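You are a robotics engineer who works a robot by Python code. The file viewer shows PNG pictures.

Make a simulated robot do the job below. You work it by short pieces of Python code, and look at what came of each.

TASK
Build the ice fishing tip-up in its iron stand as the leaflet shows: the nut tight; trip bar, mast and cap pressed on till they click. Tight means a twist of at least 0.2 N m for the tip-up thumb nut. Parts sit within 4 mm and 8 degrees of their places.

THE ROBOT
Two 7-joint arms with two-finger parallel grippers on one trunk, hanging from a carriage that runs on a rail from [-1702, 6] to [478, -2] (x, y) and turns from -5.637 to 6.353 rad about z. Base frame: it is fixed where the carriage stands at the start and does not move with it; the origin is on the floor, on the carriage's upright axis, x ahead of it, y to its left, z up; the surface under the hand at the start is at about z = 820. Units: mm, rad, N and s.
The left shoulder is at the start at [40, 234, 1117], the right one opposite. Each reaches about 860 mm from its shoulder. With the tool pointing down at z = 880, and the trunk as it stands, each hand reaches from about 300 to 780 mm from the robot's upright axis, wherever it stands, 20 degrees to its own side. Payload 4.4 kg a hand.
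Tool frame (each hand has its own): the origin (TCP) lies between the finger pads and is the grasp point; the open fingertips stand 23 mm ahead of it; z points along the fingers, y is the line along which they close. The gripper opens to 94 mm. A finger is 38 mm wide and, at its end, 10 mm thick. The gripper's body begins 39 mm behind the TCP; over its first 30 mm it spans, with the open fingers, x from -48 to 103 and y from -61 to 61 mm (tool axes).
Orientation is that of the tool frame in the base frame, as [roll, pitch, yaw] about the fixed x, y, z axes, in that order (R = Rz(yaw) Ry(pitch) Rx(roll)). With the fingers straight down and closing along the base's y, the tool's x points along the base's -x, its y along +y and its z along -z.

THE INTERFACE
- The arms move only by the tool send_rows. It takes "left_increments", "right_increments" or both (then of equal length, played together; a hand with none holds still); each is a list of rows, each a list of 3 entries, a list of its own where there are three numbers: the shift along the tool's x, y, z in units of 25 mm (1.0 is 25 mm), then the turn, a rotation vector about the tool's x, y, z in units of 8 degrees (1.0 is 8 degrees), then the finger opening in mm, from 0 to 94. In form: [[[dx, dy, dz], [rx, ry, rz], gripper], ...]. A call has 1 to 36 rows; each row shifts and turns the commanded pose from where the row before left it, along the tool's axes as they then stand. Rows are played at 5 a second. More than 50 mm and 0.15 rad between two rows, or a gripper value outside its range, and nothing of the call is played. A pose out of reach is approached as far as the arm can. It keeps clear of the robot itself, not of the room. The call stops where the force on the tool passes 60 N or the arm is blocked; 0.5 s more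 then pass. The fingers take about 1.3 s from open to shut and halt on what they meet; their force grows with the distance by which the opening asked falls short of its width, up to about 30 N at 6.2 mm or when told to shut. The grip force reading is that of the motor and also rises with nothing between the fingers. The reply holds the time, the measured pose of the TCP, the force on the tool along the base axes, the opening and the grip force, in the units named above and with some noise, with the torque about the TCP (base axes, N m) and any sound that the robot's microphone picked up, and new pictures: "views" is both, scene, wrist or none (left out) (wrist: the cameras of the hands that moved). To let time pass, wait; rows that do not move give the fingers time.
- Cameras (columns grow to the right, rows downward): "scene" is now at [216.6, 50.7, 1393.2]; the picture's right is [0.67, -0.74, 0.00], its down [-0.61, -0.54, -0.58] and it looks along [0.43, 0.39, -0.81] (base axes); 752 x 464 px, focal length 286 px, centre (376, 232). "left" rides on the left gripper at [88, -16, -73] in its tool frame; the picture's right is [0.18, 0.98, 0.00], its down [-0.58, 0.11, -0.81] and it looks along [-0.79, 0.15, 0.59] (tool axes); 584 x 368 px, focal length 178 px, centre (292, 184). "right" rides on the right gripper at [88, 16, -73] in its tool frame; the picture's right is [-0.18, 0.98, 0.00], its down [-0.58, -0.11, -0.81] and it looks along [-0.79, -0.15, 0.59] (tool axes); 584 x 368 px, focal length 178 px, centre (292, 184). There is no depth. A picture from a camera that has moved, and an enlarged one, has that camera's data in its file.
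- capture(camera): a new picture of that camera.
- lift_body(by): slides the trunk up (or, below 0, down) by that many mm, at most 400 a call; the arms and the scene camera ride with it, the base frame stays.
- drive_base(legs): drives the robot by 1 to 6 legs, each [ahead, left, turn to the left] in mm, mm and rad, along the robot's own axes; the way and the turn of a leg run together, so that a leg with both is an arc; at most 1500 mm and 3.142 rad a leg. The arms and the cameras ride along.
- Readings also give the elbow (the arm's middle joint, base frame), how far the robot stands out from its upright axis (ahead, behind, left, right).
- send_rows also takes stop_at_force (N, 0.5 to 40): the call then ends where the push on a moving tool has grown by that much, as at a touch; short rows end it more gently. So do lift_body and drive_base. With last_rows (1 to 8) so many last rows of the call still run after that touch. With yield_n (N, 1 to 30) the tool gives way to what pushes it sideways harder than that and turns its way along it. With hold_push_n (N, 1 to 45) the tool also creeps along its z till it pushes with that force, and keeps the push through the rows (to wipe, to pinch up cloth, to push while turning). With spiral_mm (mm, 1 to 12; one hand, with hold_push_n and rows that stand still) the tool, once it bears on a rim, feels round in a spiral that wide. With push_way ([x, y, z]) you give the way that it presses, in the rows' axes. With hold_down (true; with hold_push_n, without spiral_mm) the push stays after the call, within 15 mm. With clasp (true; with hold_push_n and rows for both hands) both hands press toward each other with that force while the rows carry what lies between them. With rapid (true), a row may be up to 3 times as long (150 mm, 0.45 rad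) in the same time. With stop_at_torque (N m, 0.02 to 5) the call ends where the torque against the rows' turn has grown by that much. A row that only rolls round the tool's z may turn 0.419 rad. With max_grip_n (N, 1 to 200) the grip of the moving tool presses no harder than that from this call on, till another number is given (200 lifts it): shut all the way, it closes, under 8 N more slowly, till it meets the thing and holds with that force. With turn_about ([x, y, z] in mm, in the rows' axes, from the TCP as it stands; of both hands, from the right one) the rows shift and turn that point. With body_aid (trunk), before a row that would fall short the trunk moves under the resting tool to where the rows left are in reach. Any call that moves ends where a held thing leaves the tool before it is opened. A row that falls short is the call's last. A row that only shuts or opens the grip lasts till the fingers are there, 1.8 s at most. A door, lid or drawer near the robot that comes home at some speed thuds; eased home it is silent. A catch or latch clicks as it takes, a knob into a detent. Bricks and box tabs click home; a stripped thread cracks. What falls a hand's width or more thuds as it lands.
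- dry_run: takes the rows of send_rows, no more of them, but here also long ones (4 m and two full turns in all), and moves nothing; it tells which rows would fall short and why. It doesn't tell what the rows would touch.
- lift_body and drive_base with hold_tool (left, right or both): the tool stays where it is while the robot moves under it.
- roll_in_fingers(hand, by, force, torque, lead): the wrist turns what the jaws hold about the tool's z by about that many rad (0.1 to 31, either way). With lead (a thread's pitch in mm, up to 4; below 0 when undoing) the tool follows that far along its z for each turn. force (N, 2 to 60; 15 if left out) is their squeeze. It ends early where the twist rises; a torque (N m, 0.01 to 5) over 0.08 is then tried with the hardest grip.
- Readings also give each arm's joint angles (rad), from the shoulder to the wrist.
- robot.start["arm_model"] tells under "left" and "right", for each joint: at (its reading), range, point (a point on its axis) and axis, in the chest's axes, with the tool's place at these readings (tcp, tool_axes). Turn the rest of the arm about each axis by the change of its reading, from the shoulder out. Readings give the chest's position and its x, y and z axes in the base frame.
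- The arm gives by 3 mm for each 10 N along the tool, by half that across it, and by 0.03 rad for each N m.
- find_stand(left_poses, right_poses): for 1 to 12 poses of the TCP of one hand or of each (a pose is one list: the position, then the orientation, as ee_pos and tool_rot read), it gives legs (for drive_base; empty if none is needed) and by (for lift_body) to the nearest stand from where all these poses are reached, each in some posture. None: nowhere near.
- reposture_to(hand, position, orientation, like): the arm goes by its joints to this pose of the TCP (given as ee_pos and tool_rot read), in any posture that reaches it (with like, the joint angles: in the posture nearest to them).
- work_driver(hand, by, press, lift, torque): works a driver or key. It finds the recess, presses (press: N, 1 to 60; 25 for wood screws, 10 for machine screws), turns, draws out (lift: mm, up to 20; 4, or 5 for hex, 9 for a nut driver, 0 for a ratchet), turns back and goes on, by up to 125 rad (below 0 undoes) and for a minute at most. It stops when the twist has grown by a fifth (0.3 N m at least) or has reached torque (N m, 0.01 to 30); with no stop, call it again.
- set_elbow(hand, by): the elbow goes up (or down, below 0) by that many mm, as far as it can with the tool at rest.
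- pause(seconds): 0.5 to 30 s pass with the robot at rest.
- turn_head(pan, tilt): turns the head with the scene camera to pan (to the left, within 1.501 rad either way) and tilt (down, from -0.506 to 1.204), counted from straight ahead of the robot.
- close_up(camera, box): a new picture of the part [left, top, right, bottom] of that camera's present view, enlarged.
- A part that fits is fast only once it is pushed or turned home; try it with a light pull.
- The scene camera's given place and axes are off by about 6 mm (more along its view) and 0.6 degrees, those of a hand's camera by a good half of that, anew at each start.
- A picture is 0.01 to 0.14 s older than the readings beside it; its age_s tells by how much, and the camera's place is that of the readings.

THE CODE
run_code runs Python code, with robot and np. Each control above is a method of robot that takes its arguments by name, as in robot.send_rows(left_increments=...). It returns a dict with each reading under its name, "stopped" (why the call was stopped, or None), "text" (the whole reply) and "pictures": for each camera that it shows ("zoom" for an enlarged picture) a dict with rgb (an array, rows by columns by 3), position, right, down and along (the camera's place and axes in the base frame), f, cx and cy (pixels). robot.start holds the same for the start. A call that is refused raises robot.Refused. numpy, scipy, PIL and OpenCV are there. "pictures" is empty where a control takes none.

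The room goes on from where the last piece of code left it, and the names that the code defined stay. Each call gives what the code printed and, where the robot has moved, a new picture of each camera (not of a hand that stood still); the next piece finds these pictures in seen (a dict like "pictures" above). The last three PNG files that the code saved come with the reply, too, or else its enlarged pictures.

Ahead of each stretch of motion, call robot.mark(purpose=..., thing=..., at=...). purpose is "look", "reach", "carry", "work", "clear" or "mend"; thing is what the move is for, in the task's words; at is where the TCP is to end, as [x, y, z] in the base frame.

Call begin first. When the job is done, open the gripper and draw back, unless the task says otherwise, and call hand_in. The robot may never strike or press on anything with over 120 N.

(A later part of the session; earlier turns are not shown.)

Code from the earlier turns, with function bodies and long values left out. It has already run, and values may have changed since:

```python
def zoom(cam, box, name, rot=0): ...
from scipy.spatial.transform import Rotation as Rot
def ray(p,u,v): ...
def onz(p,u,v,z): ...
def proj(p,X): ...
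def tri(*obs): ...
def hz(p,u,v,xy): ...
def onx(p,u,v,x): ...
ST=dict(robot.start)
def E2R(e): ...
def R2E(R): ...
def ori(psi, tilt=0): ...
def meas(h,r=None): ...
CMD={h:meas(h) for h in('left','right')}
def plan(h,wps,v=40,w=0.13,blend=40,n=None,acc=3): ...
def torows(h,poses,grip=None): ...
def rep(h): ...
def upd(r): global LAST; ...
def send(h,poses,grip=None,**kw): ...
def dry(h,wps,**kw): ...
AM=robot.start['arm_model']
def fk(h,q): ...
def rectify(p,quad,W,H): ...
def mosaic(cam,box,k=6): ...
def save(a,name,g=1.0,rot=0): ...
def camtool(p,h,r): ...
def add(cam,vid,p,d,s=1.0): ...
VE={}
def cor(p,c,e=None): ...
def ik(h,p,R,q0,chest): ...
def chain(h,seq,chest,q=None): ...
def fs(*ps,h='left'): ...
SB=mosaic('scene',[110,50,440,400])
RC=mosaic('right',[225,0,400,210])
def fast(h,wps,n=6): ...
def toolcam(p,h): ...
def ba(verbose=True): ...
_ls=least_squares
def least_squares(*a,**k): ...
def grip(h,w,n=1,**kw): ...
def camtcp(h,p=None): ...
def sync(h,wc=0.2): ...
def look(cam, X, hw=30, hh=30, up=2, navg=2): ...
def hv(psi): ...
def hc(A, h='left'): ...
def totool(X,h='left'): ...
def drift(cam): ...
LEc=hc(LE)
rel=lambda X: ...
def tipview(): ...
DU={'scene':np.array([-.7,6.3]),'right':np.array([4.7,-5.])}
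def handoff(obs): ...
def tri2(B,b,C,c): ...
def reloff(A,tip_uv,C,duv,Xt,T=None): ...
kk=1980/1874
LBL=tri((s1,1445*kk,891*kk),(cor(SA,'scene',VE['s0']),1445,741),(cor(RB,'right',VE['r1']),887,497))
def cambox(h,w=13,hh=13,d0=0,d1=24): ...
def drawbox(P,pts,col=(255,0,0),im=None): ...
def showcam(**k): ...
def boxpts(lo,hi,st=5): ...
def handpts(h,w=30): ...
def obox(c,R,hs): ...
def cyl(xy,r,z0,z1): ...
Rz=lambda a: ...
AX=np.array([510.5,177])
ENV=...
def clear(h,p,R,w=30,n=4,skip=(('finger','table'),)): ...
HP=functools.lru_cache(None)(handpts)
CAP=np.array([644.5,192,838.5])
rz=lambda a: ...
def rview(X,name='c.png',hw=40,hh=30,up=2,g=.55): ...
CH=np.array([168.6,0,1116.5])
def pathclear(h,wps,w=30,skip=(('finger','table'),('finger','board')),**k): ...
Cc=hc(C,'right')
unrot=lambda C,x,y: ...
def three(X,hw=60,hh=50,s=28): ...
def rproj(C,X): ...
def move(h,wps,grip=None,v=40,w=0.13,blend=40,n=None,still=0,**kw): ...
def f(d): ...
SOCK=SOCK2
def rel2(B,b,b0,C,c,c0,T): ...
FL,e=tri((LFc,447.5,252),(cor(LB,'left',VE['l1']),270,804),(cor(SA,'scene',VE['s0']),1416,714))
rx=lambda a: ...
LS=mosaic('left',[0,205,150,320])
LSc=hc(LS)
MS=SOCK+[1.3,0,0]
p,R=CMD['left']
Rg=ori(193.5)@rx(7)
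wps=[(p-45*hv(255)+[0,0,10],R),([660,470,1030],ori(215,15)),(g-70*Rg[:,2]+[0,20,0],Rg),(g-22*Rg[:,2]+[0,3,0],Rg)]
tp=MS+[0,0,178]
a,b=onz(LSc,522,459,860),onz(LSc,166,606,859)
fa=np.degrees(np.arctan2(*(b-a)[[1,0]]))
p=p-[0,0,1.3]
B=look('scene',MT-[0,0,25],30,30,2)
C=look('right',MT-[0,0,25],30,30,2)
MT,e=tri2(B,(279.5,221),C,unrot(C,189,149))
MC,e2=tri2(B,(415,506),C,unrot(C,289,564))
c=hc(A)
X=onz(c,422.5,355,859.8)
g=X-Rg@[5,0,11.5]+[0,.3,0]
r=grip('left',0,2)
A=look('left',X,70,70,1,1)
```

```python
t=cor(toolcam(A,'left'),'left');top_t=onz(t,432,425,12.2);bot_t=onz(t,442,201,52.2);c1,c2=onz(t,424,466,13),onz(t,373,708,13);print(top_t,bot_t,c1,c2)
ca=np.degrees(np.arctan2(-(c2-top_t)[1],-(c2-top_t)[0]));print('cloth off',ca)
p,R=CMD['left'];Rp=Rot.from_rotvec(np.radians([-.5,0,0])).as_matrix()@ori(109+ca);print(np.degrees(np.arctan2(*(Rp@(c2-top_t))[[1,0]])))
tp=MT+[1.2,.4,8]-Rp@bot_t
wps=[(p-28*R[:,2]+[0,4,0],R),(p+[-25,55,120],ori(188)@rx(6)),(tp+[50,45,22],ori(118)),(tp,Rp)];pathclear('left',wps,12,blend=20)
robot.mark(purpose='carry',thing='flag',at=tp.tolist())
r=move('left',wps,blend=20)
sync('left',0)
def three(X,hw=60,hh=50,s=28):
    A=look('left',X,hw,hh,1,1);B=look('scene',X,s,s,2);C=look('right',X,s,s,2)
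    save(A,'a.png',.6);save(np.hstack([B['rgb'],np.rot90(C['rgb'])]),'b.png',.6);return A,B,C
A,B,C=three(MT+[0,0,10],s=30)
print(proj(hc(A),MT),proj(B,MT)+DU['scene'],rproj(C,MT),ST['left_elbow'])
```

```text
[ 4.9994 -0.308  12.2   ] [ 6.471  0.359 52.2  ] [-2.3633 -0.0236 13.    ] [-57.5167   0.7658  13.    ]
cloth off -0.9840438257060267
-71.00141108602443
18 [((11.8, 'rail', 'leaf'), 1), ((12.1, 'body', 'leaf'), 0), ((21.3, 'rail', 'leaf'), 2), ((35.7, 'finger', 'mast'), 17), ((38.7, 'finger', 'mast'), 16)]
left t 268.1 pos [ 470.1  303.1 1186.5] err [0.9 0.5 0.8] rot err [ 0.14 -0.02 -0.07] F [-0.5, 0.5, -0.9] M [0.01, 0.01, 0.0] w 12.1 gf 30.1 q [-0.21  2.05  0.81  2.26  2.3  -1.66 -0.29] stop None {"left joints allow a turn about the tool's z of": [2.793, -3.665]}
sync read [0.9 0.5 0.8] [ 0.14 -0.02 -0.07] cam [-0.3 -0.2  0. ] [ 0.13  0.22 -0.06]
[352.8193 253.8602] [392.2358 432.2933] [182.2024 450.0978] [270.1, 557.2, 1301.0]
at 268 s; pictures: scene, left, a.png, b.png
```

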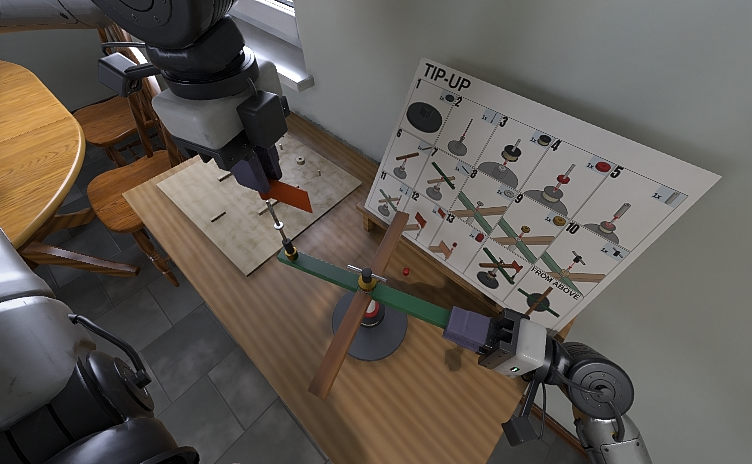

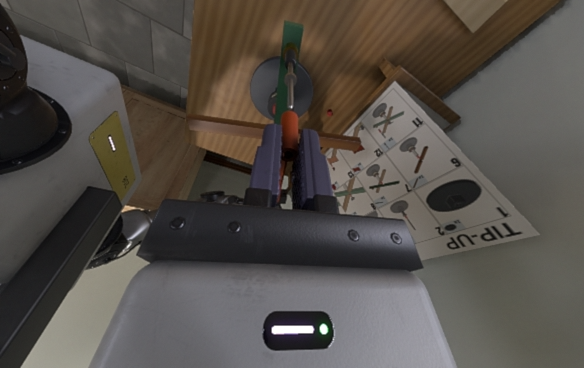

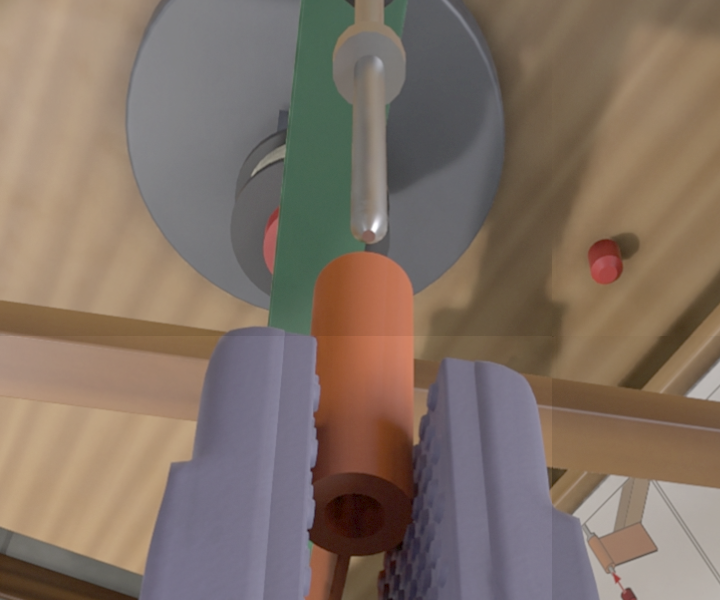

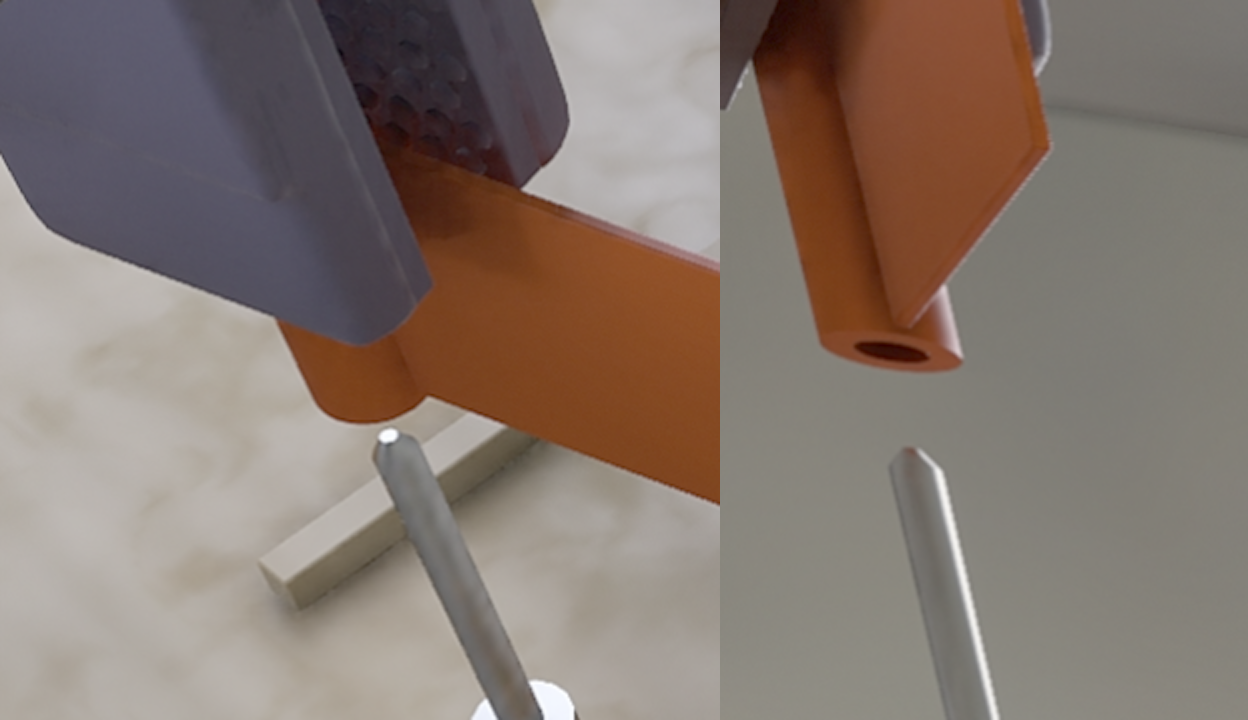

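```python
p,R=CMD['left'];c=hc(A)
f=lambda d:np.r_[(proj(B,MT+d)-proj(B,MT)-[373-388,377-436])*.5,rproj(C,MT+d)-rproj(C,MT)-[171.5-189,351.5-449],proj(c,p+R@bot_t-d)-[369.5,236.5]]
s=_ls(f,np.zeros(3));d=s.x;print(d,s.fun.round(1),proj(c,p+R@bot_t))
def linedist(P,uv,X,a):
    o,r_=ray(P,*uv);n=np.cross(a,r_);return (X-o)@n/np.linalg.norm(n)
ob=np.array([388,436])-proj(B,MT);up=np.array([0,0,1.])
for P,uvs in((C,[unrot(C,819,338),unrot(C,755,62)]),(B,[np.array([316,398])-ob,np.array([276,318])-ob])):
    print([(round(linedist(P,uv,MT+d,up),2),round(hz(P,*uv,MT+d)[2],1)) for uv in uvs])
print('hand-est axis',R@(top_t-bot_t),'mast',MT-MC)
```

```text
[ 0.4182 -1.7696 10.4657] [-1.1 -1.2 -1.8  2.3 -1.4 -2.6] [363.9953 291.0011]
[(np.float64(70.34), np.float64(1144.9)), (np.float64(68.94), np.float64(1179.7))]
[(np.float64(-5.83), np.float64(1135.6)), (np.float64(-6.0), np.float64(1147.4))]
hand-est axis [-0.1105 -1.3514 40.0096] mast [-0.3758  0.5078 50.0735]
at 268 s; pictures: none, as the robot has not moved
```

```python
print([(round(linedist(C,uv,MT+d,up),2),round(hz(C,*uv,MT+d)[2],1)) for uv in(unrot(C,99-7,338),unrot(C,35-7,62))])
B4=look('scene',MT+[10,-30,25],36,28,2);save(B4,'a.png',.6);print(proj(B4,MT)+ob)
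```

```text
[(np.float64(-6.16), np.float64(1136.7)), (np.float64(-6.05), np.float64(1167.4))]
[232. 412.]
at 268 s; pictures: a.png
```

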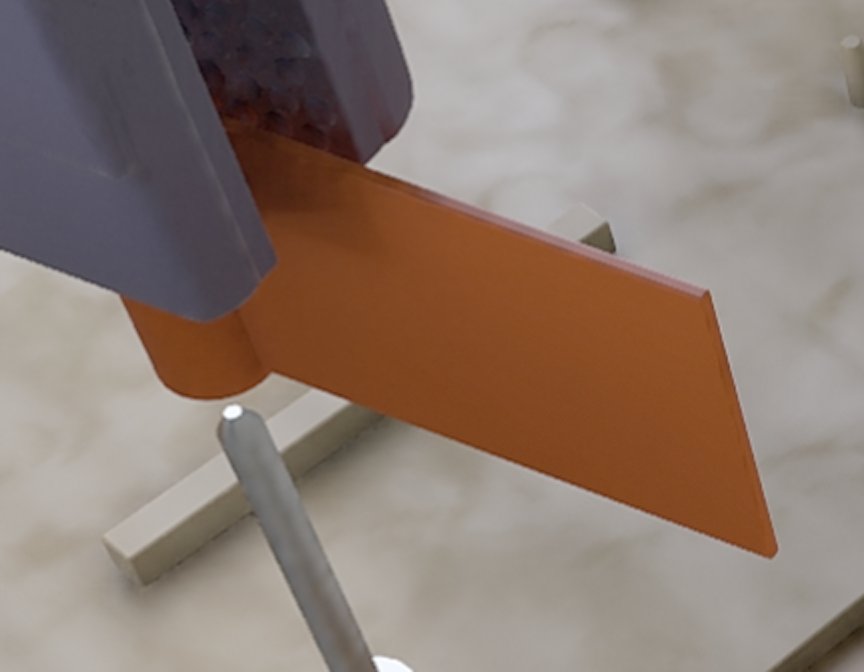

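```python
p1=p+[-.4,1.8,-2];p2=p1+[.3,-.5,-58.5];z0=p[2]
robot.mark(purpose='carry',thing='flag',at=p2.tolist())
r=send('left',[(p1,R)]+[(p1+(p2-p1)*s,R) for s in np.linspace(0,1,17)[1:]],stop_at_force=4)
sync('left',0);print('down',z0-CMD['left'][0][2])
A,B,C=three(MT+[0,0,-25],s=30)
```

```text
left t 271.8 pos [ 467.8  302.9 1125.2] err [-1.6 -1.1 -0.4] rot err [ 0.1  -0.03 -0.01] F [0.2, 1.5, 0.7] M [0.01, 0.0, 0.01] w 12.1 gf 30.7 q [-0.26  1.99  0.73  2.38  2.17 -1.55 -0.24] stop None {"left joints allow a turn about the tool's z of": [2.793, -3.665]}
sync read [-1.6 -1.1 -0.4] [ 0.1  -0.03 -0.01] cam [-1.7 -0.9 -0.8] [0.08 0.03 0.04]
down 61.124882325603494
at 272 s; pictures: scene, left, a.png, b.png
```

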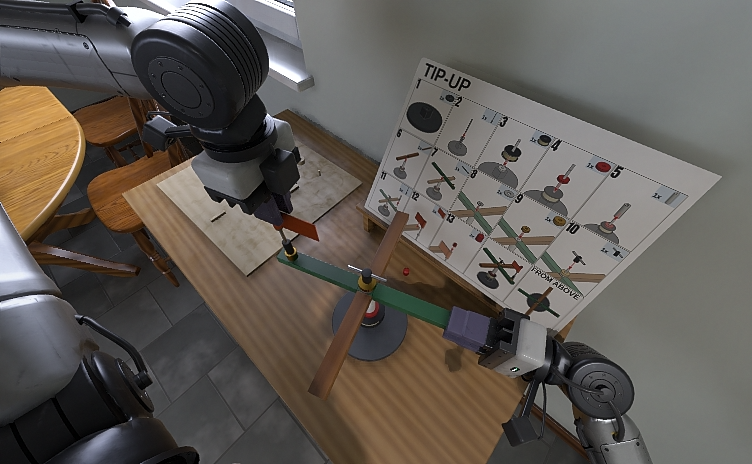

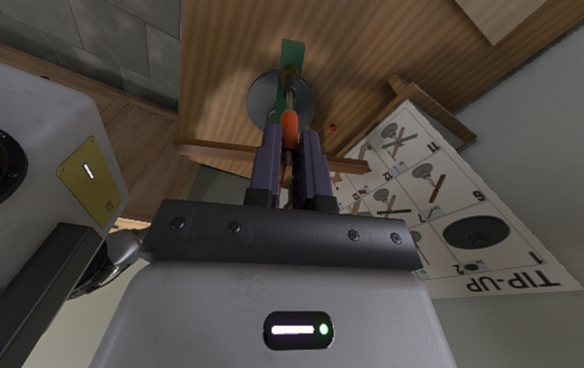

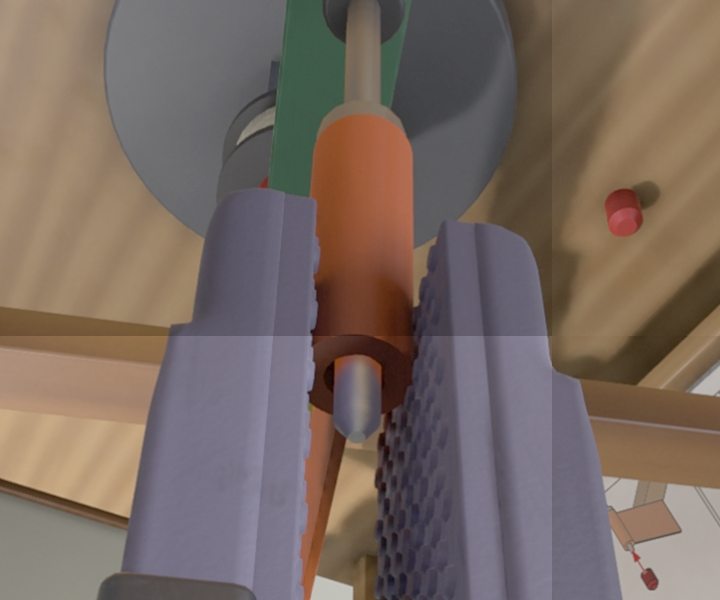

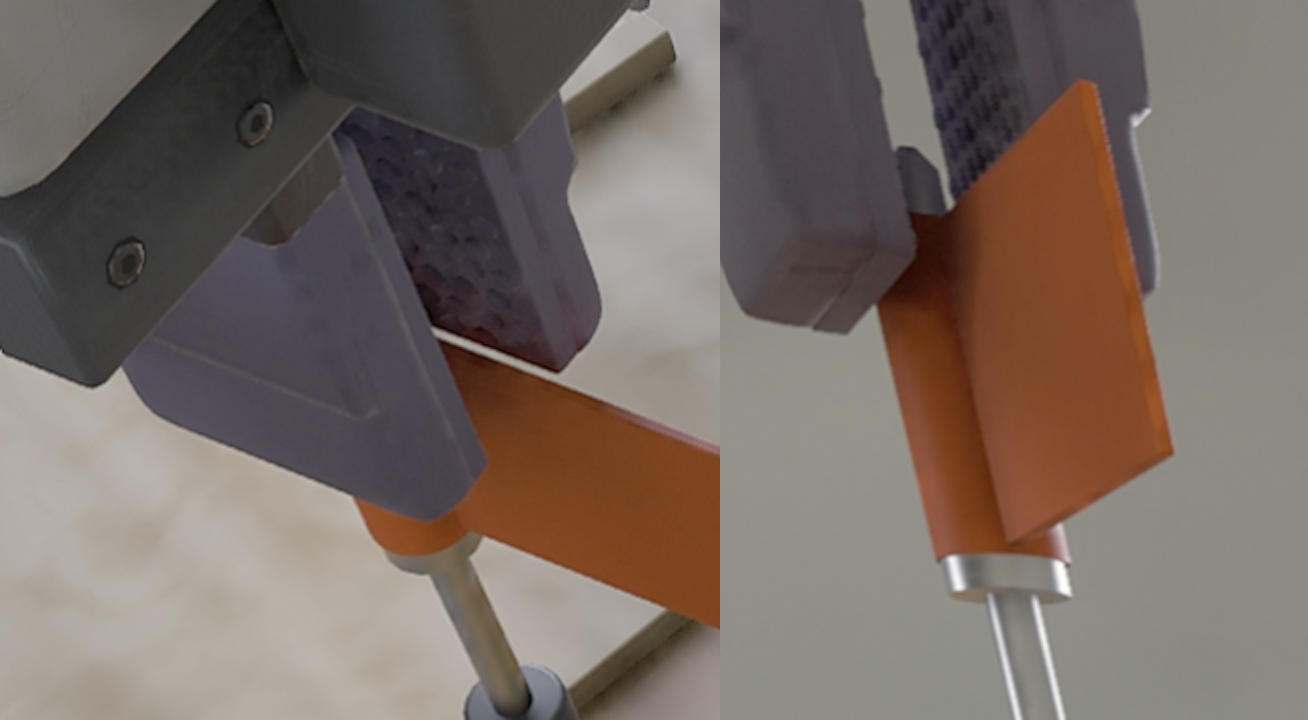

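```python
print('cap',tri((LEc,780,342),(hc(A),624.5,226),(cor(SB,'scene',VE['s1']),1684*kk,1247*kk)))
print('base top',tri((cor(RC,'right',VE['r2']),412,972),(cor(SB,'scene',VE['s1']),1500*kk,1584*kk),(Cc,*unrot({'rgb':np.zeros((1,1200))},334,1177))))
ENV['flag']=obox([*(MS+34*hv(289))[:2],1095],Rz(109),[36,6,21])
for k_ in('mhold','peg2','shold'):pass
ENV['stand']=cyl(AX+[.7,.3],76,820,835.5)
sk=(('finger','table'),('box','table'),('rail','table'));res=[]
for psi in(306,309,312,315):
  for t in(67,69,71):
    for ro in(-15,-12,-9):
        R_=ori(psi,t)@rz(ro);P=HP('left',24);low=min((P[k]@R_.T)[:,2].min() for k in('finger','box','rail'));cn=R_@[-19,0,24]
        q=np.array([*(CAP-cn)[:2],823-low]);q[:2]+=(R_[:,1]*((CAP-[0,0,7]-q)@R_[:,1]))[:2]
        c=clear('left',q,R_,24,skip=sk);res.append((c[0][0],psi,t,ro,round(float(q[2]+cn[2]),1),q.round(1),c[:3]))
for x in sorted(res,key=lambda x:-x[0])[:10]:print(x)
```

```text
cap (array([644.6426, 191.9524, 837.3461]), [1.1, 0.6, 0.6])
base top (array([501.1821, 158.0674, 835.2084]), [0.2, 0.5, 0.3])
(9.9, 309, 71, -15, 828.7, array([637.3, 207.6, 853.9]), [(9.9, 'rail', 'shelf'), (10.8, 'box', 'stand'), (14.2, 'body', 'shelf')])
(8.5, 312, 71, -9, 827.5, array([635.2, 205.9, 853.1]), [(8.5, 'rail', 'shelf'), (9.1, 'box', 'stand'), (9.9, 'rail', 'stand')])
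(8.1, 309, 71, -12, 828.2, array([636.6, 207. , 853.5]), [(8.1, 'rail', 'shelf'), (12.1, 'box', 'stand'), (12.8, 'rail', 'stand')])
(7.7, 306, 71, -15, 828.7, array([638.2, 208. , 853.9]), [(7.7, 'rail', 'shelf'), (9.7, 'body', 'shelf'), (15.0, 'body', 'table')])
(7.7, 309, 69, -15, 828.6, array([637.9, 206.9, 854.4]), [(7.7, 'rail', 'shelf'), (10.7, 'box', 'stand'), (11.6, 'cam', 'brown')])
(7.7, 312, 71, -12, 828.2, array([635.9, 206.5, 853.5]), [(7.7, 'box', 'stand'), (10.0, 'rail', 'shelf'), (12.1, 'rail', 'stand')])
(7.6, 312, 69, -12, 827.5, array([636.4, 205.8, 853.5]), [(7.6, 'box', 'stand'), (8.5, 'rail', 'shelf'), (9.5, 'cam', 'brown')])
(6.8, 312, 67, -15, 828.6, array([637.7, 205.9, 854.8]), [(6.8, 'box', 'stand'), (7.7, 'rail', 'shelf'), (7.8, 'cam', 'brown')])
(6.8, 312, 69, -9, 826.4, array([635.7, 205.1, 852.5]), [(6.8, 'cam', 'brown'), (7.3, 'rail', 'shelf'), (8.9, 'box', 'stand')])
(6.6, 309, 71, -9, 827.5, array([635.9, 206.4, 853.1]), [(6.6, 'rail', 'shelf'), (10.4, 'rail', 'stand'), (10.9, 'cam', 'brown')])
at 272 s; pictures: none, as the robot has not moved
```

```python
Rc=ori(310.5,70)@rz(-10);P=HP('left',24);low=min((P[k]@Rc.T)[:,2].min() for k in('finger','box','rail'));cn=Rc@[-19,0,24]
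gc=np.array([*(CAP-cn)[:2],822.7-low]);gc[:2]+=(Rc[:,1]*((CAP-[0,0,7]-gc)@Rc[:,1]))[:2];print(gc,gc[2]+cn[2],clear('left',gc,Rc,24,7,()))
for az_ in(285,292,300,310):
    print(az_,[clear('left',gc-s*hv(az_)+[0,0,2+s*.1],Rc,24,1,sk)[0] for s in(15,30,60,100,140)])
p,R=CMD['left'];w0=p+[0,0,50]
stage=gc-130*hv(300)+[0,0,40]
wps=[(w0,R),([540,450,1130],ori(190,10)),([590,400,990],ori(285,50)),(stage,Rc)]
pathclear('left',wps,24,blend=18,w=.145) if False else None
o=[(clear('left',a,b,24,1,sk)[0],i) for i,(a,b) in enumerate(plan('left',wps,blend=18,w=.145))];print(len(o),sorted(o)[:6])
fast('left',wps+[(gc-30*hv(300)+[0,0,5],Rc),(gc,Rc)])
for q0 in([-1,2.4,.3,2.1,2.7,-.7,2],[-1,2.4,.3,2.1,-.3,.7,-1],[.5,1,-.3,2,2,-.3,2],[.5,1,-.3,2,-1,.3,-1]):
    q1,e=ik('left',gc,Rc,np.array(q0,float),CH);print(q1.round(2),round(e,1),(fk('left',q1)[2][[3,4,5]]+CH).round())
```

```text
[635.939  205.8671 852.2934] 826.5019987301803 [(2.7, 'finger', 'table'), (3.2, 'box', 'table'), (8.2, 'rail', 'shelf'), (10.0, 'cam', 'brown'), (10.6, 'box', 'stand'), (10.8, 'rail', 'stand'), (12.3, 'rail', 'table')]
285 [(7.8, 'rail', 'shelf'), (10.8, 'rail', 'shelf'), (18.2, 'rail', 'shelf'), (23.7, 'finger', 'shelf'), (28.0, 'finger', 'shelf')]
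292 [(9.3, 'rail', 'shelf'), (14.2, 'rail', 'shelf'), (24.3, 'rail', 'stand'), (29.8, 'body', 'table'), (33.8, 'body', 'table')]
300 [(11.0, 'rail', 'shelf'), (16.5, 'rail', 'stand'), (21.3, 'finger', 'stand'), (29.8, 'body', 'table'), (33.8, 'body', 'table')]
310 [(13.0, 'rail', 'shelf'), (14.2, 'finger', 'stand'), (13.3, 'finger', 'stand'), (16.5, 'finger', 'stand'), (33.8, 'body', 'table')]
31 [((4.2, 'finger', 'flag'), 0), ((8.6, 'finger', 'mast'), 1), ((15.3, 'finger', 'mast'), 4), ((19.5, 'finger', 'mast'), 3), ((22.5, 'finger', 'mast'), 5), ((23.9, 'finger', 'mast'), 2)]
every row is in reach
[-1.1   2.52  0.15  2.16  2.    0.84  2.95] 17.7 [[ 496.  450. 1227.]
 [ 527.  418. 1128.]
 [ 535.  323.  929.]]
[-1.1   2.52  0.15  2.15 -1.17 -0.84 -0.15] 17.1 [[ 496.  450. 1227.]
 [ 528.  419. 1128.]
 [ 538.  326.  928.]]
[ 0.09  0.78 -0.33  2.12  1.18 -0.65  2.92] 0.0 [[263. 490. 847.]
 [363. 446. 852.]
 [537. 322. 908.]]
[ 0.1   0.79 -0.35  2.12 -1.96  0.63 -0.21] 0.0 [[265. 494. 851.]
 [364. 449. 855.]
 [537. 322. 908.]]
at 272 s; pictures: scene
```

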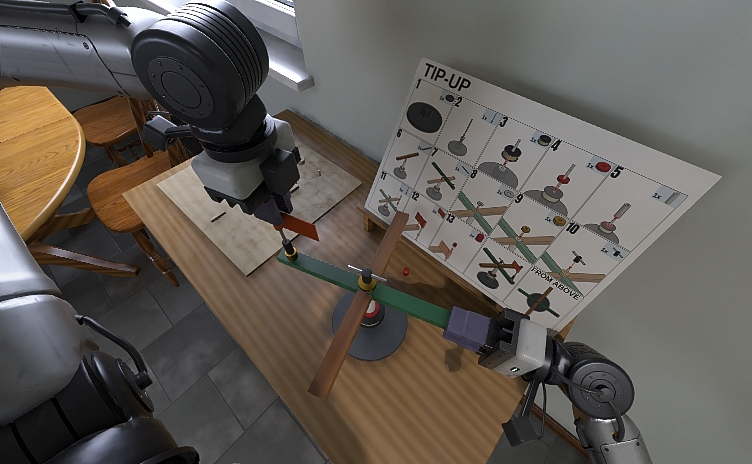

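```python
def armclear(q,ch,h='left'):
    pts=fk(h,q)[2]+ch;o=[]
    for n,a,b,r0,r1 in(('fore',pts[4],pts[5],50,36),('fore0',pts[3],pts[4],72,52),('upper',pts[2],pts[3],60,72)):
        s=np.linspace(0,1,20);Q=a+np.outer(s,b-a);rr=r0+(r1-r0)*s
        for k_,f in ENV.items():
            f=obox([590,400,800],np.eye(3),[280,505,20]) if k_=='table' else f
            o.append((round(float((f(Q)-rr).min())),n,k_))
    return sorted(o)[:2]
def swivel(p,R,ch,q0,h='left',angs=range(-40,121,10)):
    rg=np.array(AM[h]['range']);S=np.array(AM[h]['point'][1])+ch;Wp=p-162*R[:,2];n=(Wp-S)/np.linalg.norm(Wp-S);e1=np.cross([0,0,1],n);e1/=np.linalg.norm(e1);e2=np.cross(n,e1);q=np.array(q0,float)
    wrap=lambda a:(a+np.pi)%(2*np.pi)-np.pi
    for a in angs:
        def f(q):
            t,Q,pts=fk(h,q);E=pts[3]+ch-S
            return np.r_[t+ch-p,200*Rot.from_matrix(Q@R.T).as_rotvec(),200*wrap(np.arctan2(E@e2,E@e1)-np.radians(a))]
        q=_ls(f,q).x;out=[]
        for sh in(0,1):
            for wr in(0,1):
                x=q.copy()
                if sh:x[:3]=[x[0]+np.pi,np.pi-x[1],x[2]+np.pi]
                if wr:x[4:]=[x[4]+np.pi,-x[5],x[6]+np.pi]
                x=wrap(x)
                if (x>rg[:,0]).all() and (x<rg[:,1]).all():out.append(x.round(2).tolist())
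        print(a,(fk(h,q)[2][3]+ch).round(),armclear(q,ch),out)
swivel(gc,Rc,CH,[.09,.78,-.33,2.12,1.18,-.65,2.9],angs=range(-30,61,10))
print('stage');swivel(stage,Rc,CH,[.09,.78,-.33,2.12,1.18,-.65,2.9],angs=range(-30,61,10))
```

```text
-30 [272. 509. 867.] [(-18, 'fore0', 'table'), (-11, 'upper', 'table')] [[0.14, 0.85, -0.42, 2.12, 1.17, -0.56, 2.98], [0.14, 0.85, -0.42, 2.12, -1.98, 0.56, -0.16]]
-20 [289. 535. 906.] [(15, 'fore0', 'table'), (16, 'upper', 'table')] [[0.25, 0.98, -0.61, 2.12, -2.03, 0.42, -0.01]]
-10 [310. 554. 947.] [(38, 'fore', 'green'), (44, 'fore0', 'board')] [[0.44, 1.08, -0.88, 2.12, 0.95, -0.28, -2.91], [0.44, 1.08, -0.88, 2.12, -2.19, 0.28, 0.23]]
0 [335. 565. 990.] [(34, 'fore', 'green'), (52, 'fore', 'table')] [[0.72, 1.15, -1.23, 2.12, 0.48, -0.17, -2.36], [0.72, 1.15, -1.23, 2.12, -2.66, 0.17, 0.78]]
10 [ 361.  567. 1032.] [(31, 'fore', 'green'), (51, 'fore', 'sock')] [[1.08, 1.17, -1.66, 2.12, -0.43, -0.17, -1.37], [1.08, 1.17, -1.66, 2.12, 2.71, 0.17, 1.77]]
20 [ 389.  561. 1073.] [(28, 'fore', 'green'), (48, 'fore', 'sock')] [[1.42, 1.13, -2.07, 2.12, -0.93, -0.27, -0.79], [1.42, 1.13, -2.07, 2.12, 2.21, 0.27, 2.35]]
30 [ 417.  547. 1112.] [(27, 'fore', 'green'), (44, 'fore', 'sock')] [[1.66, 1.04, -2.39, 2.12, -1.1, -0.41, -0.54], [1.66, 1.04, -2.39, 2.12, 2.04, 0.41, 2.61]]
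40 [ 445.  525. 1147.] [(26, 'fore', 'green'), (41, 'fore', 'sock')] []
50 [ 472.  495. 1177.] [(27, 'fore', 'green'), (38, 'fore', 'sock')] []
60 [ 497.  460. 1202.] [(28, 'fore', 'green'), (35, 'fore', 'sock')] []
stage
-30 [165. 523. 879.] [(27, 'fore0', 'table'), (28, 'fore', 'table')] [[-0.31, 0.86, 0.23, 2.22, 1.62, -0.79, 2.6], [-0.31, 0.86, 0.23, 2.22, -1.52, 0.79, -0.54]]
-20 [168. 553. 921.] [(52, 'fore0', 'table'), (54, 'fore', 'table')] [[-0.36, 1.0, 0.17, 2.22, 1.7, -0.63, 2.58], [-0.36, 1.0, 0.17, 2.22, -1.45, 0.63, -0.56]]
-10 [178. 577. 965.] [(69, 'fore', 'green'), (80, 'fore', 'board')] [[-0.4, 1.15, 0.11, 2.22, 1.8, -0.47, 2.52], [-0.4, 1.15, 0.11, 2.22, -1.34, 0.47, -0.62]]
0 [ 194.  595. 1011.] [(69, 'fore', 'green'), (85, 'fore', 'board')] [[-0.43, 1.29, 0.04, 2.22, 1.99, -0.31, 2.38], [-0.43, 1.29, 0.04, 2.22, -1.15, 0.31, -0.76]]
10 [ 216.  605. 1057.] [(69, 'fore', 'green'), (85, 'fore', 'board')] [[-0.43, 1.44, -0.06, 2.22, 2.45, -0.18, 1.97], [-0.43, 1.44, -0.06, 2.22, -0.69, 0.18, -1.17]]
20 [ 242.  608. 1101.] [(69, 'fore', 'green'), (85, 'fore', 'board')] [[1.82, 1.55, -2.4, 2.22, -2.75, -0.15, 0.93], [1.82, 1.55, -2.4, 2.22, 0.39, 0.15, -2.21]]
30 [ 272.  604. 1143.] [(69, 'fore', 'green'), (85, 'fore', 'board')] [[-0.7, 1.73, 0.03, 2.22, -2.09, -0.26, 0.33], [-0.7, 1.73, 0.03, 2.22, 1.05, 0.26, -2.81]]
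40 [ 305.  592. 1180.] [(69, 'fore', 'green'), (85, 'fore', 'board')] [[-0.71, 1.88, -0.06, 2.22, -1.85, -0.42, 0.14]]
50 [ 340.  573. 1213.] [(69, 'fore', 'green'), (85, 'fore', 'board')] [[-0.75, 2.02, -0.12, 2.22, -1.73, -0.58, 0.06]]
60 [ 377.  547. 1239.] [(69, 'fore', 'green'), (85, 'fore', 'board')] [[-0.79, 2.17, -0.18, 2.22, -1.64, -0.74, 0.03]]
at 272 s; pictures: none, as the robot has not moved
```

```python
def sim(q,wps,start,verbose=True,**k):
    old=CMD['left'];CMD['left']=start;ps=plan('left',wps,**k);CMD['left']=old;q=np.array(q,float);worst=[];em=0
    for a,b in ps:
        q,e=ik('left',a,b,q,CH);em=max(em,e);worst.append(armclear(q,CH)[0])
    if verbose:print(q.round(2),'err %.1f'%em,'elbow',(fk('left',q)[2][3]+CH).round(),min(worst))
    return q
def fkp(q): t,Q,_=fk('left',q);return t+CH,Rot.from_matrix(Q).as_matrix()
q=[-0.67,1.82,0.61,2.49,2.35,-0.4,2.31];p_,R_=fkp(q);g_=np.array([707.3,647,873])
sim(q,[(p_+[0,0,38]-25*hv(282),R_),([610,480,1070],ori(306,62)),(g_-70*hv(330)+[0,0,70],ori(330,62)),(g_-40*hv(330)+[0,0,12],ori(330,62))],(p_,R_),blend=20);print('actual [0.23 1.24 -0.17 1.1 2.29 -0.96 1.82]')
q=[0.37,1.17,-0.26,1.07,2.18,-0.94,1.87];p_,R_=fkp(q);e_=fkp([-0.25,1.42,0.42,2.21,2.57,-1.39,1.91])
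sim(q,[(p_+[0,0,55],R_),([580,480,1075],ori(290,62)),(e_[0]+[15,25,22],e_[1]),e_],(p_,R_),blend=20);print('actual [-0.25 1.42 0.42 2.21 2.57 -1.39 1.91]')
q=[-0.27,1.4,0.37,2.21,2.52,-1.38,1.87];p_,R_=fkp(q);e_=fkp([-1.07,2.31,0.56,1.53,2.13,-0.94,0.56])
sim(q,[(p_-45*hv(255)+[0,0,10],R_),([660,470,1030],ori(215,15)),(e_[0]+[0,20,46],e_[1]),e_],(p_,R_),blend=20);print('actual [-1.07 2.31 0.56 1.53 2.13 -0.94 0.56]')
q=[-0.94,2.37,1.07,2.4,1.86,-1.24,0.2];p_,R_=fkp(q);e_=fkp([-0.96,0.92,1.1,2.,1.26,-1.75,-1.65])
sim(q,[(p_+[0,0,70],R_),([420,450,1070],ori(100)),(e_[0]+[0,-10,62],e_[1]),e_],(p_,R_),blend=20);print('actual [-0.96 0.92 1.1 2. 1.26 -1.75 -1.65]')
```

```text
[ 0.18  1.25 -0.14  1.11  2.3  -0.95  1.82] err 5.7 elbow [ 261.  588. 1002.] (-4, 'fore', 'mast')
actual [0.23 1.24 -0.17 1.1 2.29 -0.96 1.82]
[-0.16  1.39  0.36  2.21  2.55 -1.41  1.95] err 0.0 elbow [ 228.  605. 1054.] (95, 'fore0', 'board')
actual [-0.25 1.42 0.42 2.21 2.57 -1.39 1.91]
[-1.1   2.28  0.62  1.53  2.09 -0.97  0.58] err 0.0 elbow [ 450.  506. 1212.] (44, 'fore', 'leaf')
actual [-1.07 2.31 0.56 1.53 2.13 -0.94 0.56]
[-1.1   0.96  1.14  2.    1.32 -1.65 -1.62] err 1.7 elbow [  44.  557. 1018.] (49, 'fore', 'flag')
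actual [-0.96 0.92 1.1 2. 1.26 -1.75 -1.65]
at 272 s; pictures: none, as the robot has not moved
```

```python
p,R=CMD['left'];qn=np.array(ST['left_joint angles']);near=gc-45*hv(300)+[0,0,7]
print('ccw',end=' ');sim(qn,wps+[(near,Rc),(gc,Rc)],(p,R),blend=18,w=.145)
cands={}
for v1 in([560,420,1170],[620,380,1170]):
  for v2,o2 in(([640,400,1020],(-10,40)),([600,400,1000],(-20,50)),([620,360,1020],(-30,30))):
    for sg in([590,310,900],[571,318,892]):
        w_=[(w0,R),(v1,ori(60,5)),(v2,ori(*o2)),(sg,Rc)];print(v1,v2,o2,sg,end=' ');sim(qn,w_+[(near,Rc),(gc,Rc)],(p,R),blend=18,w=.145)
```

```text
ccw [ 0.11  0.82 -0.37  2.12  1.17 -0.61  2.95] err 0.1 elbow [267. 500. 857.] (-27, 'fore0', 'table')
[560, 420, 1170] [640, 400, 1020] (-10, 40) [590, 310, 900] [-1.1   2.52  0.14  2.05  1.7   0.8  -2.95] err 38.2 elbow [ 496.  450. 1227.] (52, 'fore', 'green')
[560, 420, 1170] [640, 400, 1020] (-10, 40) [571, 318, 892] [-1.1   2.52  0.14  2.05  1.7   0.8  -2.95] err 38.2 elbow [ 496.  450. 1227.] (52, 'fore', 'green')
[560, 420, 1170] [600, 400, 1000] (-20, 50) [590, 310, 900] [-1.1   2.52  0.14  2.05  1.7   0.8  -2.95] err 38.2 elbow [ 496.  450. 1227.] (52, 'fore', 'green')
[560, 420, 1170] [600, 400, 1000] (-20, 50) [571, 318, 892] [-1.1   2.52  0.14  2.05  1.7   0.8  -2.95] err 38.2 elbow [ 496.  450. 1227.] (52, 'fore', 'green')
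[560, 420, 1170] [620, 360, 1020] (-30, 30) [590, 310, 900] [-1.1   2.52  0.14  2.05  1.7   0.8  -2.95] err 38.2 elbow [ 496.  450. 1227.] (52, 'fore', 'green')
[560, 420, 1170] [620, 360, 1020] (-30, 30) [571, 318, 892] [-1.1   2.52  0.14  2.05  1.7   0.8  -2.95] err 38.2 elbow [ 496.  450. 1227.] (52, 'fore', 'green')
[620, 380, 1170] [640, 400, 1020] (-10, 40) [590, 310, 900] [-1.1   2.52  0.14  2.05  1.7   0.8  -2.95] err 38.2 elbow [ 496.  450. 1227.] (52, 'fore', 'green')
[620, 380, 1170] [640, 400, 1020] (-10, 40) [571, 318, 892] [-1.1   2.52  0.14  2.05  1.7   0.8  -2.95] err 38.2 elbow [ 496.  450. 1227.] (52, 'fore', 'green')
[620, 380, 1170] [600, 400, 1000] (-20, 50) [590, 310, 900] [-1.1   2.52  0.14  2.05  1.7   0.8  -2.95] err 38.2 elbow [ 496.  450. 1227.] (52, 'fore', 'green')
[620, 380, 1170] [600, 400, 1000] (-20, 50) [571, 318, 892] [-1.1   2.52  0.14  2.05  1.7   0.8  -2.95] err 38.2 elbow [ 496.  450. 1227.] (52, 'fore', 'green')
[620, 380, 1170] [620, 360, 1020] (-30, 30) [590, 310, 900] [-1.1   2.52  0.14  2.05  1.7   0.8  -2.95] err 38.2 elbow [ 496.  450. 1227.] (52, 'fore', 'green')
[620, 380, 1170] [620, 360, 1020] (-30, 30) [571, 318, 892] [-1.1   2.52  0.14  2.05  1.7   0.8  -2.95] err 38.2 elbow [ 496.  450. 1227.] (52, 'fore', 'green')
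at 272 s; pictures: none, as the robot has not moved
```

```python
a0=p+[10,70,65];qa=sim(qn,[(w0,R),(a0,R)],(p,R),blend=18)
Rpl=ori(262,70);tpl=MT+[1.5,0,0]-Rpl@[-19,0,24]+[0,0,14]
for sg in([571,318,892],[590,340,950],[600,370,1000]):
  for like in([1.4,1.2,-2.,2.2,-1.3,-.25,-.5],[1.4,1.2,-2.,2.2,1.9,.25,2.6],[1.0,1.2,-1.5,2.2,.4,.2,-2.2]):
    q1,e=ik('left',np.array(sg,float),Rc,np.array(like),CH);print(sg,q1.round(2),round(e,1),(fk('left',q1)[2][3]+CH).round())
    o=[]
    for s in np.linspace(0,1,21):
        q=qa+(q1-qa)*s;o+=[clear('left',*fkp(q),24,1,sk)[0],armclear(q,CH)[0]]
    print('   way',min(o),end='\n   in ');q2=sim(q1,[(gc-100*hv(300)+[0,0,30],Rc),(near,Rc),(gc,Rc)],(np.array(sg,float),Rc),blend=18,v=20)
    print('   out',end=' ');sim(q2,[(near,Rc),(gc-100*hv(295)+[0,0,60],Rc),([560,370,1130],ori(285,70)),(tpl+[20,30,35],Rpl),(tpl,Rpl)],(gc,Rc),blend=18)
```

```text
[-0.14  1.88  0.74  2.17  2.19 -1.84 -0.43] err 0.0 elbow [ 250.  584. 1247.] (132, 'fore', 'mast')
[571, 318, 892] [ 1.66  1.55 -2.24  2.22 -2.75 -0.15  0.94] 0.2 [ 242.  608. 1100.]
   way (31.1, 'body', 'green')
   in [ 1.44  1.12 -2.1   2.12 -0.96 -0.28 -0.76] err 0.1 elbow [ 391.  560. 1077.] (28, 'fore', 'green')
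   out [ 2.56  1.36 -2.52  2.06 -2.81 -1.29  1.5 ] err 123.5 elbow [ 283.  597. 1184.] (30, 'fore', 'green')
[571, 318, 892] [ 1.92  1.54 -2.52  2.27  1.52  0.08  2.95] 16.6 [ 247.  608. 1104.]
   way (16.0, 'cam', 'mcol')
   in [ 1.71  1.01 -2.46  2.12  2.02  0.45  2.65] err 14.9 elbow [ 425.  542. 1122.] (26, 'fore', 'green')
   out [ 2.9   1.69 -2.47  2.17  2.78 -1.35  2.12] err 5.2 elbow [ 226.  608. 1084.] (27, 'fore', 'green')
[571, 318, 892] [ 0.98  1.56 -1.55  2.22  0.29  0.14 -2.11] 0.0 [ 239.  608. 1097.]
   way (21.3, 'finger', 'shelf')
   in [ 0.76  1.16 -1.28  2.12  0.39 -0.16 -2.27] err 0.0 elbow [337. 566. 994.] (34, 'fore', 'green')
   out [ 1.9   1.64 -1.55  2.17 -0.29  1.31 -1.13] err 0.1 elbow [ 212.  610. 1118.] (34, 'fore', 'green')
[590, 340, 950] [ 1.67  1.62 -2.03  2.2  -0.52  0.25 -1.18] 0.0 [ 220.  610. 1104.]
   way (47.2, 'finger', 'shelf')
   in [ 0.74  1.16 -1.26  2.12  0.44 -0.17 -2.32] err 0.1 elbow [336. 565. 992.] (34, 'fore', 'green')
   out [ 1.94  1.64 -1.58  2.17 -0.29  1.31 -1.13] err 0.1 elbow [ 212.  610. 1118.] (34, 'fore', 'green')
[590, 340, 950] [ 1.66  1.62 -2.02  2.2   2.62 -0.24  1.97] 0.0 [ 220.  610. 1104.]
   way (30.0, 'finger', 'flag')
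   in [ 1.04  1.17 -1.61  2.12  2.81  0.16  1.66] err 1.1 elbow [ 358.  568. 1027.] (31, 'fore', 'green')
   out [ 2.9   1.69 -2.47  2.17  2.78 -1.35  2.12] err 5.2 elbow [ 226.  608. 1084.] (32, 'fore', 'green')
[590, 340, 950] [ 0.87  1.62 -1.26  2.2  -0.35  0.23 -1.34] 0.1 [ 225.  610. 1116.]
   way (45.2, 'finger', 'shelf')
   in [ 0.95  1.17 -1.5   2.12 -0.1  -0.15 -1.73] err 0.0 elbow [ 351.  568. 1017.] (32, 'fore', 'green')
   out [ 1.56  1.65 -1.23  2.17 -0.27  1.3  -1.16] err 0.0 elbow [ 209.  610. 1127.] (33, 'fore', 'green')
[600, 370, 1000] [ 1.7   1.67 -1.89  2.15 -0.66  0.41 -0.94] 0.0 [ 203.  610. 1106.]
   way (55.2, 'finger', 'mast')
   in [ 0.77  1.16 -1.28  2.12  0.38 -0.16 -2.25] err 0.0 elbow [338. 566. 995.] (34, 'fore', 'green')
   out [ 1.89  1.64 -1.54  2.17 -0.29  1.31 -1.13] err 0.1 elbow [ 212.  610. 1119.] (34, 'fore', 'green')
[600, 370, 1000] [ 1.69  1.67 -1.87  2.15  2.48 -0.41  2.2 ] 0.0 [ 203.  610. 1106.]
   way (42.4, 'finger', 'mast')
   in [ 1.04  1.17 -1.61  2.12  2.81  0.16  1.66] err 0.3 elbow [ 358.  568. 1027.] (31, 'fore', 'green')
   out [ 2.9   1.69 -2.47  2.17  2.78 -1.35  2.12] err 5.2 elbow [ 226.  608. 1084.] (32, 'fore', 'green')
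[600, 370, 1000] [ 0.74  1.68 -1.    2.15 -0.38  0.36 -1.19] 0.0 [ 210.  609. 1140.]
   way (55.2, 'finger', 'mast')
   in [ 1.01  1.17 -1.57  2.12 -0.26 -0.16 -1.56] err 0.0 elbow [ 355.  568. 1024.] (32, 'fore', 'green')
   out [ 1.47  1.65 -1.14  2.17 -0.26  1.3  -1.17] err 0.0 elbow [ 208.  610. 1130.] (33, 'fore', 'green')
at 272 s; pictures: none, as the robot has not moved
```

```python
a0=p+[35,85,70];sg=np.array([600,385,1005.]);qa=sim(qn,[(w0,R),(a0,R)],(p,R),blend=18)
q1,e=ik('left',sg,Rc,np.array([0.74,1.68,-1.0,2.15,-0.38,0.36,-1.19]),CH);print(q1,e)
o=[]
for s in np.linspace(0,1,21):
    q=qa+(q1-qa)*s;o+=[clear('left',*fkp(q),24,1,sk)[0],armclear(q,CH)[0]]
print(min(o));assert min(o)[0]>40
robot.mark(purpose='clear',thing='flag',at=a0.tolist())
r=grip('left',25)
r=move('left',[(w0,R),(a0,R)],blend=18)
robot.mark(purpose='reach',thing='cap',at=gc.tolist())
r=upd(robot.reposture_to(hand='left',position=sg.tolist(),orientation=R2E(Rc).tolist(),like=q1.tolist()))
CMD['left']=(sg,Rc);rep('left');sync('left',0);print(ST['left_elbow'],ST['chest position'],ST['right_ft_force'])
B=look('scene',MT+[8,-25,-25],40,30,2);C=look('right',MT-[0,0,20],30,30,2);save(np.hstack([B['rgb'],np.rot90(C['rgb'])]),'b.png',.6);print(proj(B,MT)+DU['scene'],rproj(C,MT),C['rgb'].shape)
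```

```text
[-0.18  1.91  0.73  2.08  2.15 -1.83 -0.51] err 0.0 elbow [ 258.  580. 1255.] (133, 'fore', 'mast')
[ 0.7672  1.7033 -1.0153  2.1176 -0.3316  0.4064 -1.2356] 0.0018918782444840004
(71.4, 'finger', 'mast')
left t 272.6 pos [ 467.8  302.8 1125.1] err [ 0.  -0.2  0.1] rot err [ 0.01 -0.03 -0.02] F [0.2, 0.8, 0.2] M [0.02, -0.01, 0.02] w 24.8 gf 0.2 q [-0.26  1.99  0.73  2.38  2.17 -1.55 -0.24] stop None {'left_mean force': [-0.15, 0.38, 0.46], 'right_mean force': [-0.15, -0.77, 0.04], "left joints allow a turn about the tool's z of": [2.793, -3.665]}
left t 274.5 pos [ 503.2  388.7 1194. ] err [ 0.4  0.7 -1. ] rot err [-0.42  0.01  0.03] F [0.3, -0.5, 0.2] M [-0.02, -0.01, 0.0] w 24.8 gf 0.2 q [-0.19  1.92  0.74  2.07  2.15 -1.83 -0.52] stop None {"left joints allow a turn about the tool's z of": [2.618, -4.014]}
left t 278.4 pos [ 599.8  383.4 1004.3] err [-0.2 -1.6 -0.7] rot err [0.04 0.06 0.03] F [-0.9, -0.3, 0.1] M [-0.02, -0.01, 0.01] w 24.8 gf 0.1 q [ 0.71  1.7  -0.96  2.12 -0.32  0.41 -1.25] stop None {}
sync read [-0.2 -1.6 -0.7] [0.04 0.06 0.03] cam [-1.2  0.1 -1. ] [-0.07  0.01 -0.1 ]
[206.0, 610.1, 1145.0] [168.0, -0.1, 1116.0] [0.0, -0.4, -0.8]
[212.2358 132.2933] [182.2024 186.0978] (576, 720, 3)
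at 278 s; pictures: scene, left, b.png
```

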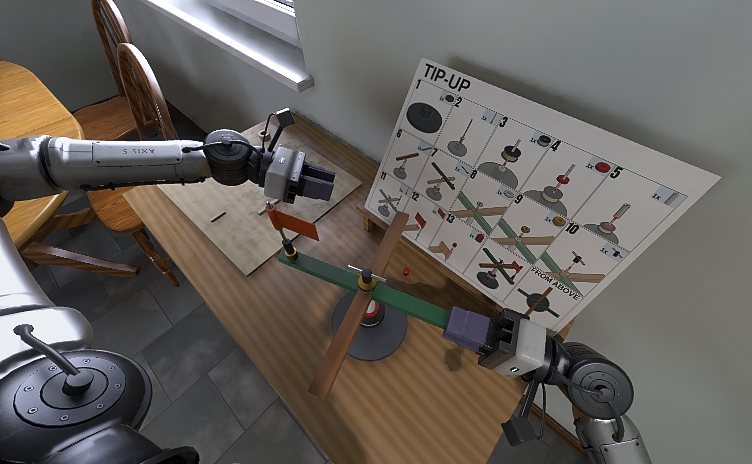

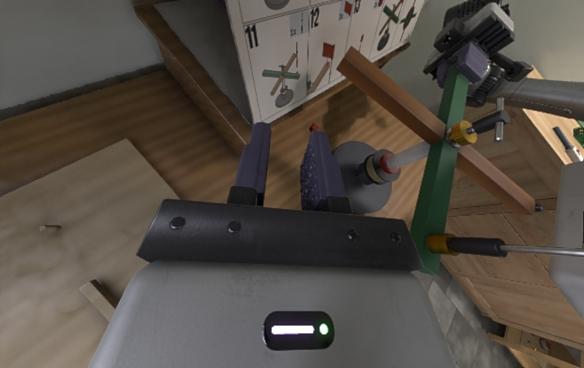

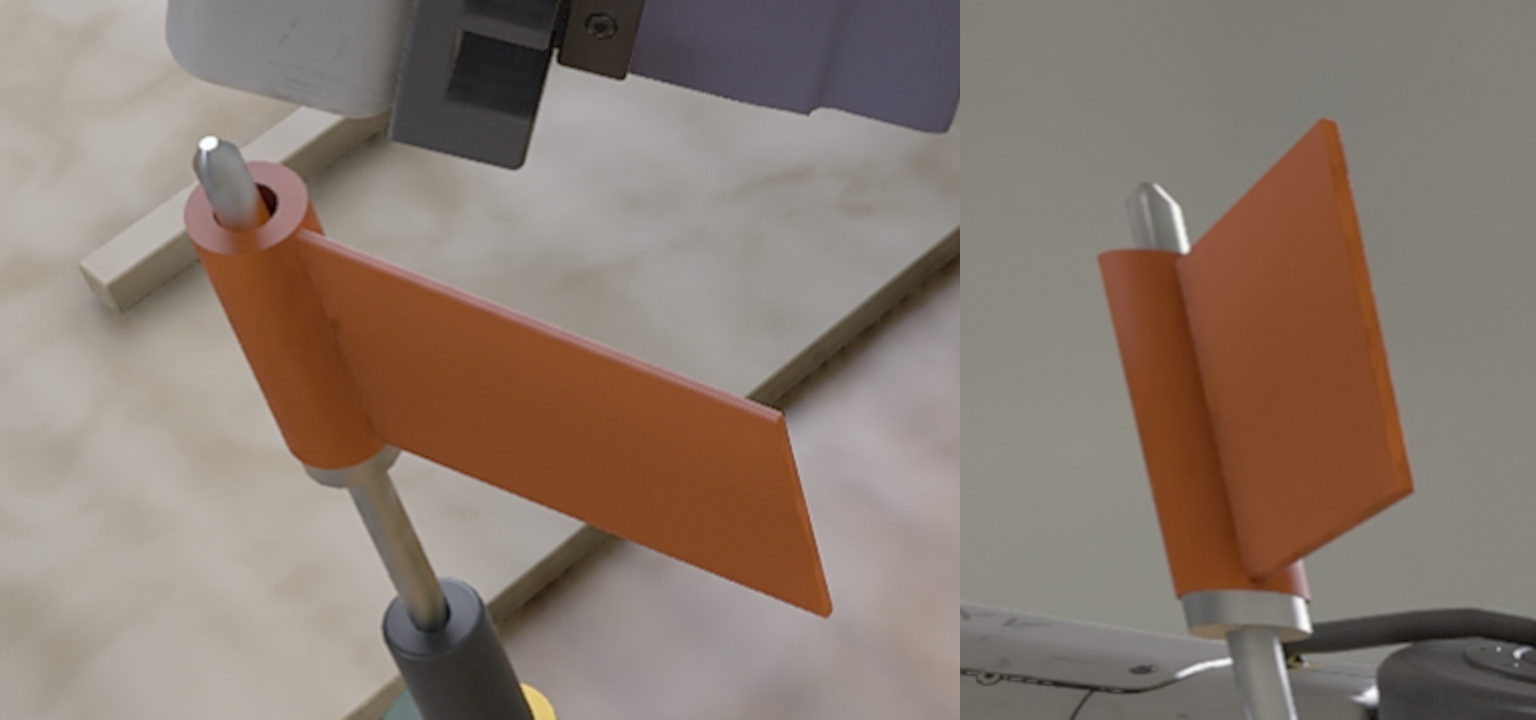

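```python
ob=np.array([208.5,144])-proj(B,MT);fe,e=tri((B,*(np.array([781,415])-ob)),(C,*unrot(C,1328-960,120)));print('flag az',np.degrees(np.arctan2(*(fe-MT)[[1,0]])),fe,e)
near=gc-40*hv(298)+[0,0,8]
wps=[(gc-105*hv(296)+[0,0,35],Rc),(near,Rc)]
q2=sim(ST['left_joint angles'],wps+[(gc,Rc)],CMD['left'],blend=25,v=25)
o=[(clear('left',a,b,25,1,sk)[0],i) for i,(a,b) in enumerate(plan('left',wps,blend=25,v=25))];print(len(o),sorted(o)[:4]);assert min(o)[0][0]>12
r=move('left',wps,blend=25,v=25)
sync('left',0);print(ST['left_elbow'],armclear(np.array(ST['left_joint angles']),CH))
A=look('left',CAP,60,50,1.5,1);save(A,'a.png',.6);print(proj(hc(A),CAP))
```

```text
flag az -70.94419113959131 [ 488.031   245.2097 1113.1193] [0.0, 0.0]
[ 1.01  1.17 -1.58  2.12 -0.28 -0.16 -1.54] err 0.0 elbow [ 356.  568. 1025.] (32, 'fore', 'green')
12 [((20.3, 'rail', 'stand'), 11), ((21.1, 'finger', 'shelf'), 9), ((21.7, 'finger', 'shelf'), 8), ((22.2, 'finger', 'stand'), 10)]
left t 281.3 pos [616.8 242.8 861.1] err [-0.4  1.6  0.8] rot err [-0.07 -0.09 -0.02] F [-0.2, -0.3, 0.0] M [-0.03, 0.01, -0.01] w 24.8 gf 0.1 q [ 0.97  1.29 -1.53  2.15 -0.46 -0.07 -1.37] stop None {"left joints allow a turn about the tool's z of": [2.618, -6.283]}
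sync read [-0.4  1.6  0.8] [-0.07 -0.09 -0.02] cam [-0.7  0.7  0.1] [-0.05  0.05 -0.06]
[316.8, 584.6, 1040.8] [(37, 'fore', 'green'), (59, 'fore', 'sock')]
[547.1654 450.8966]
at 281 s; pictures: scene, left, a.png
```

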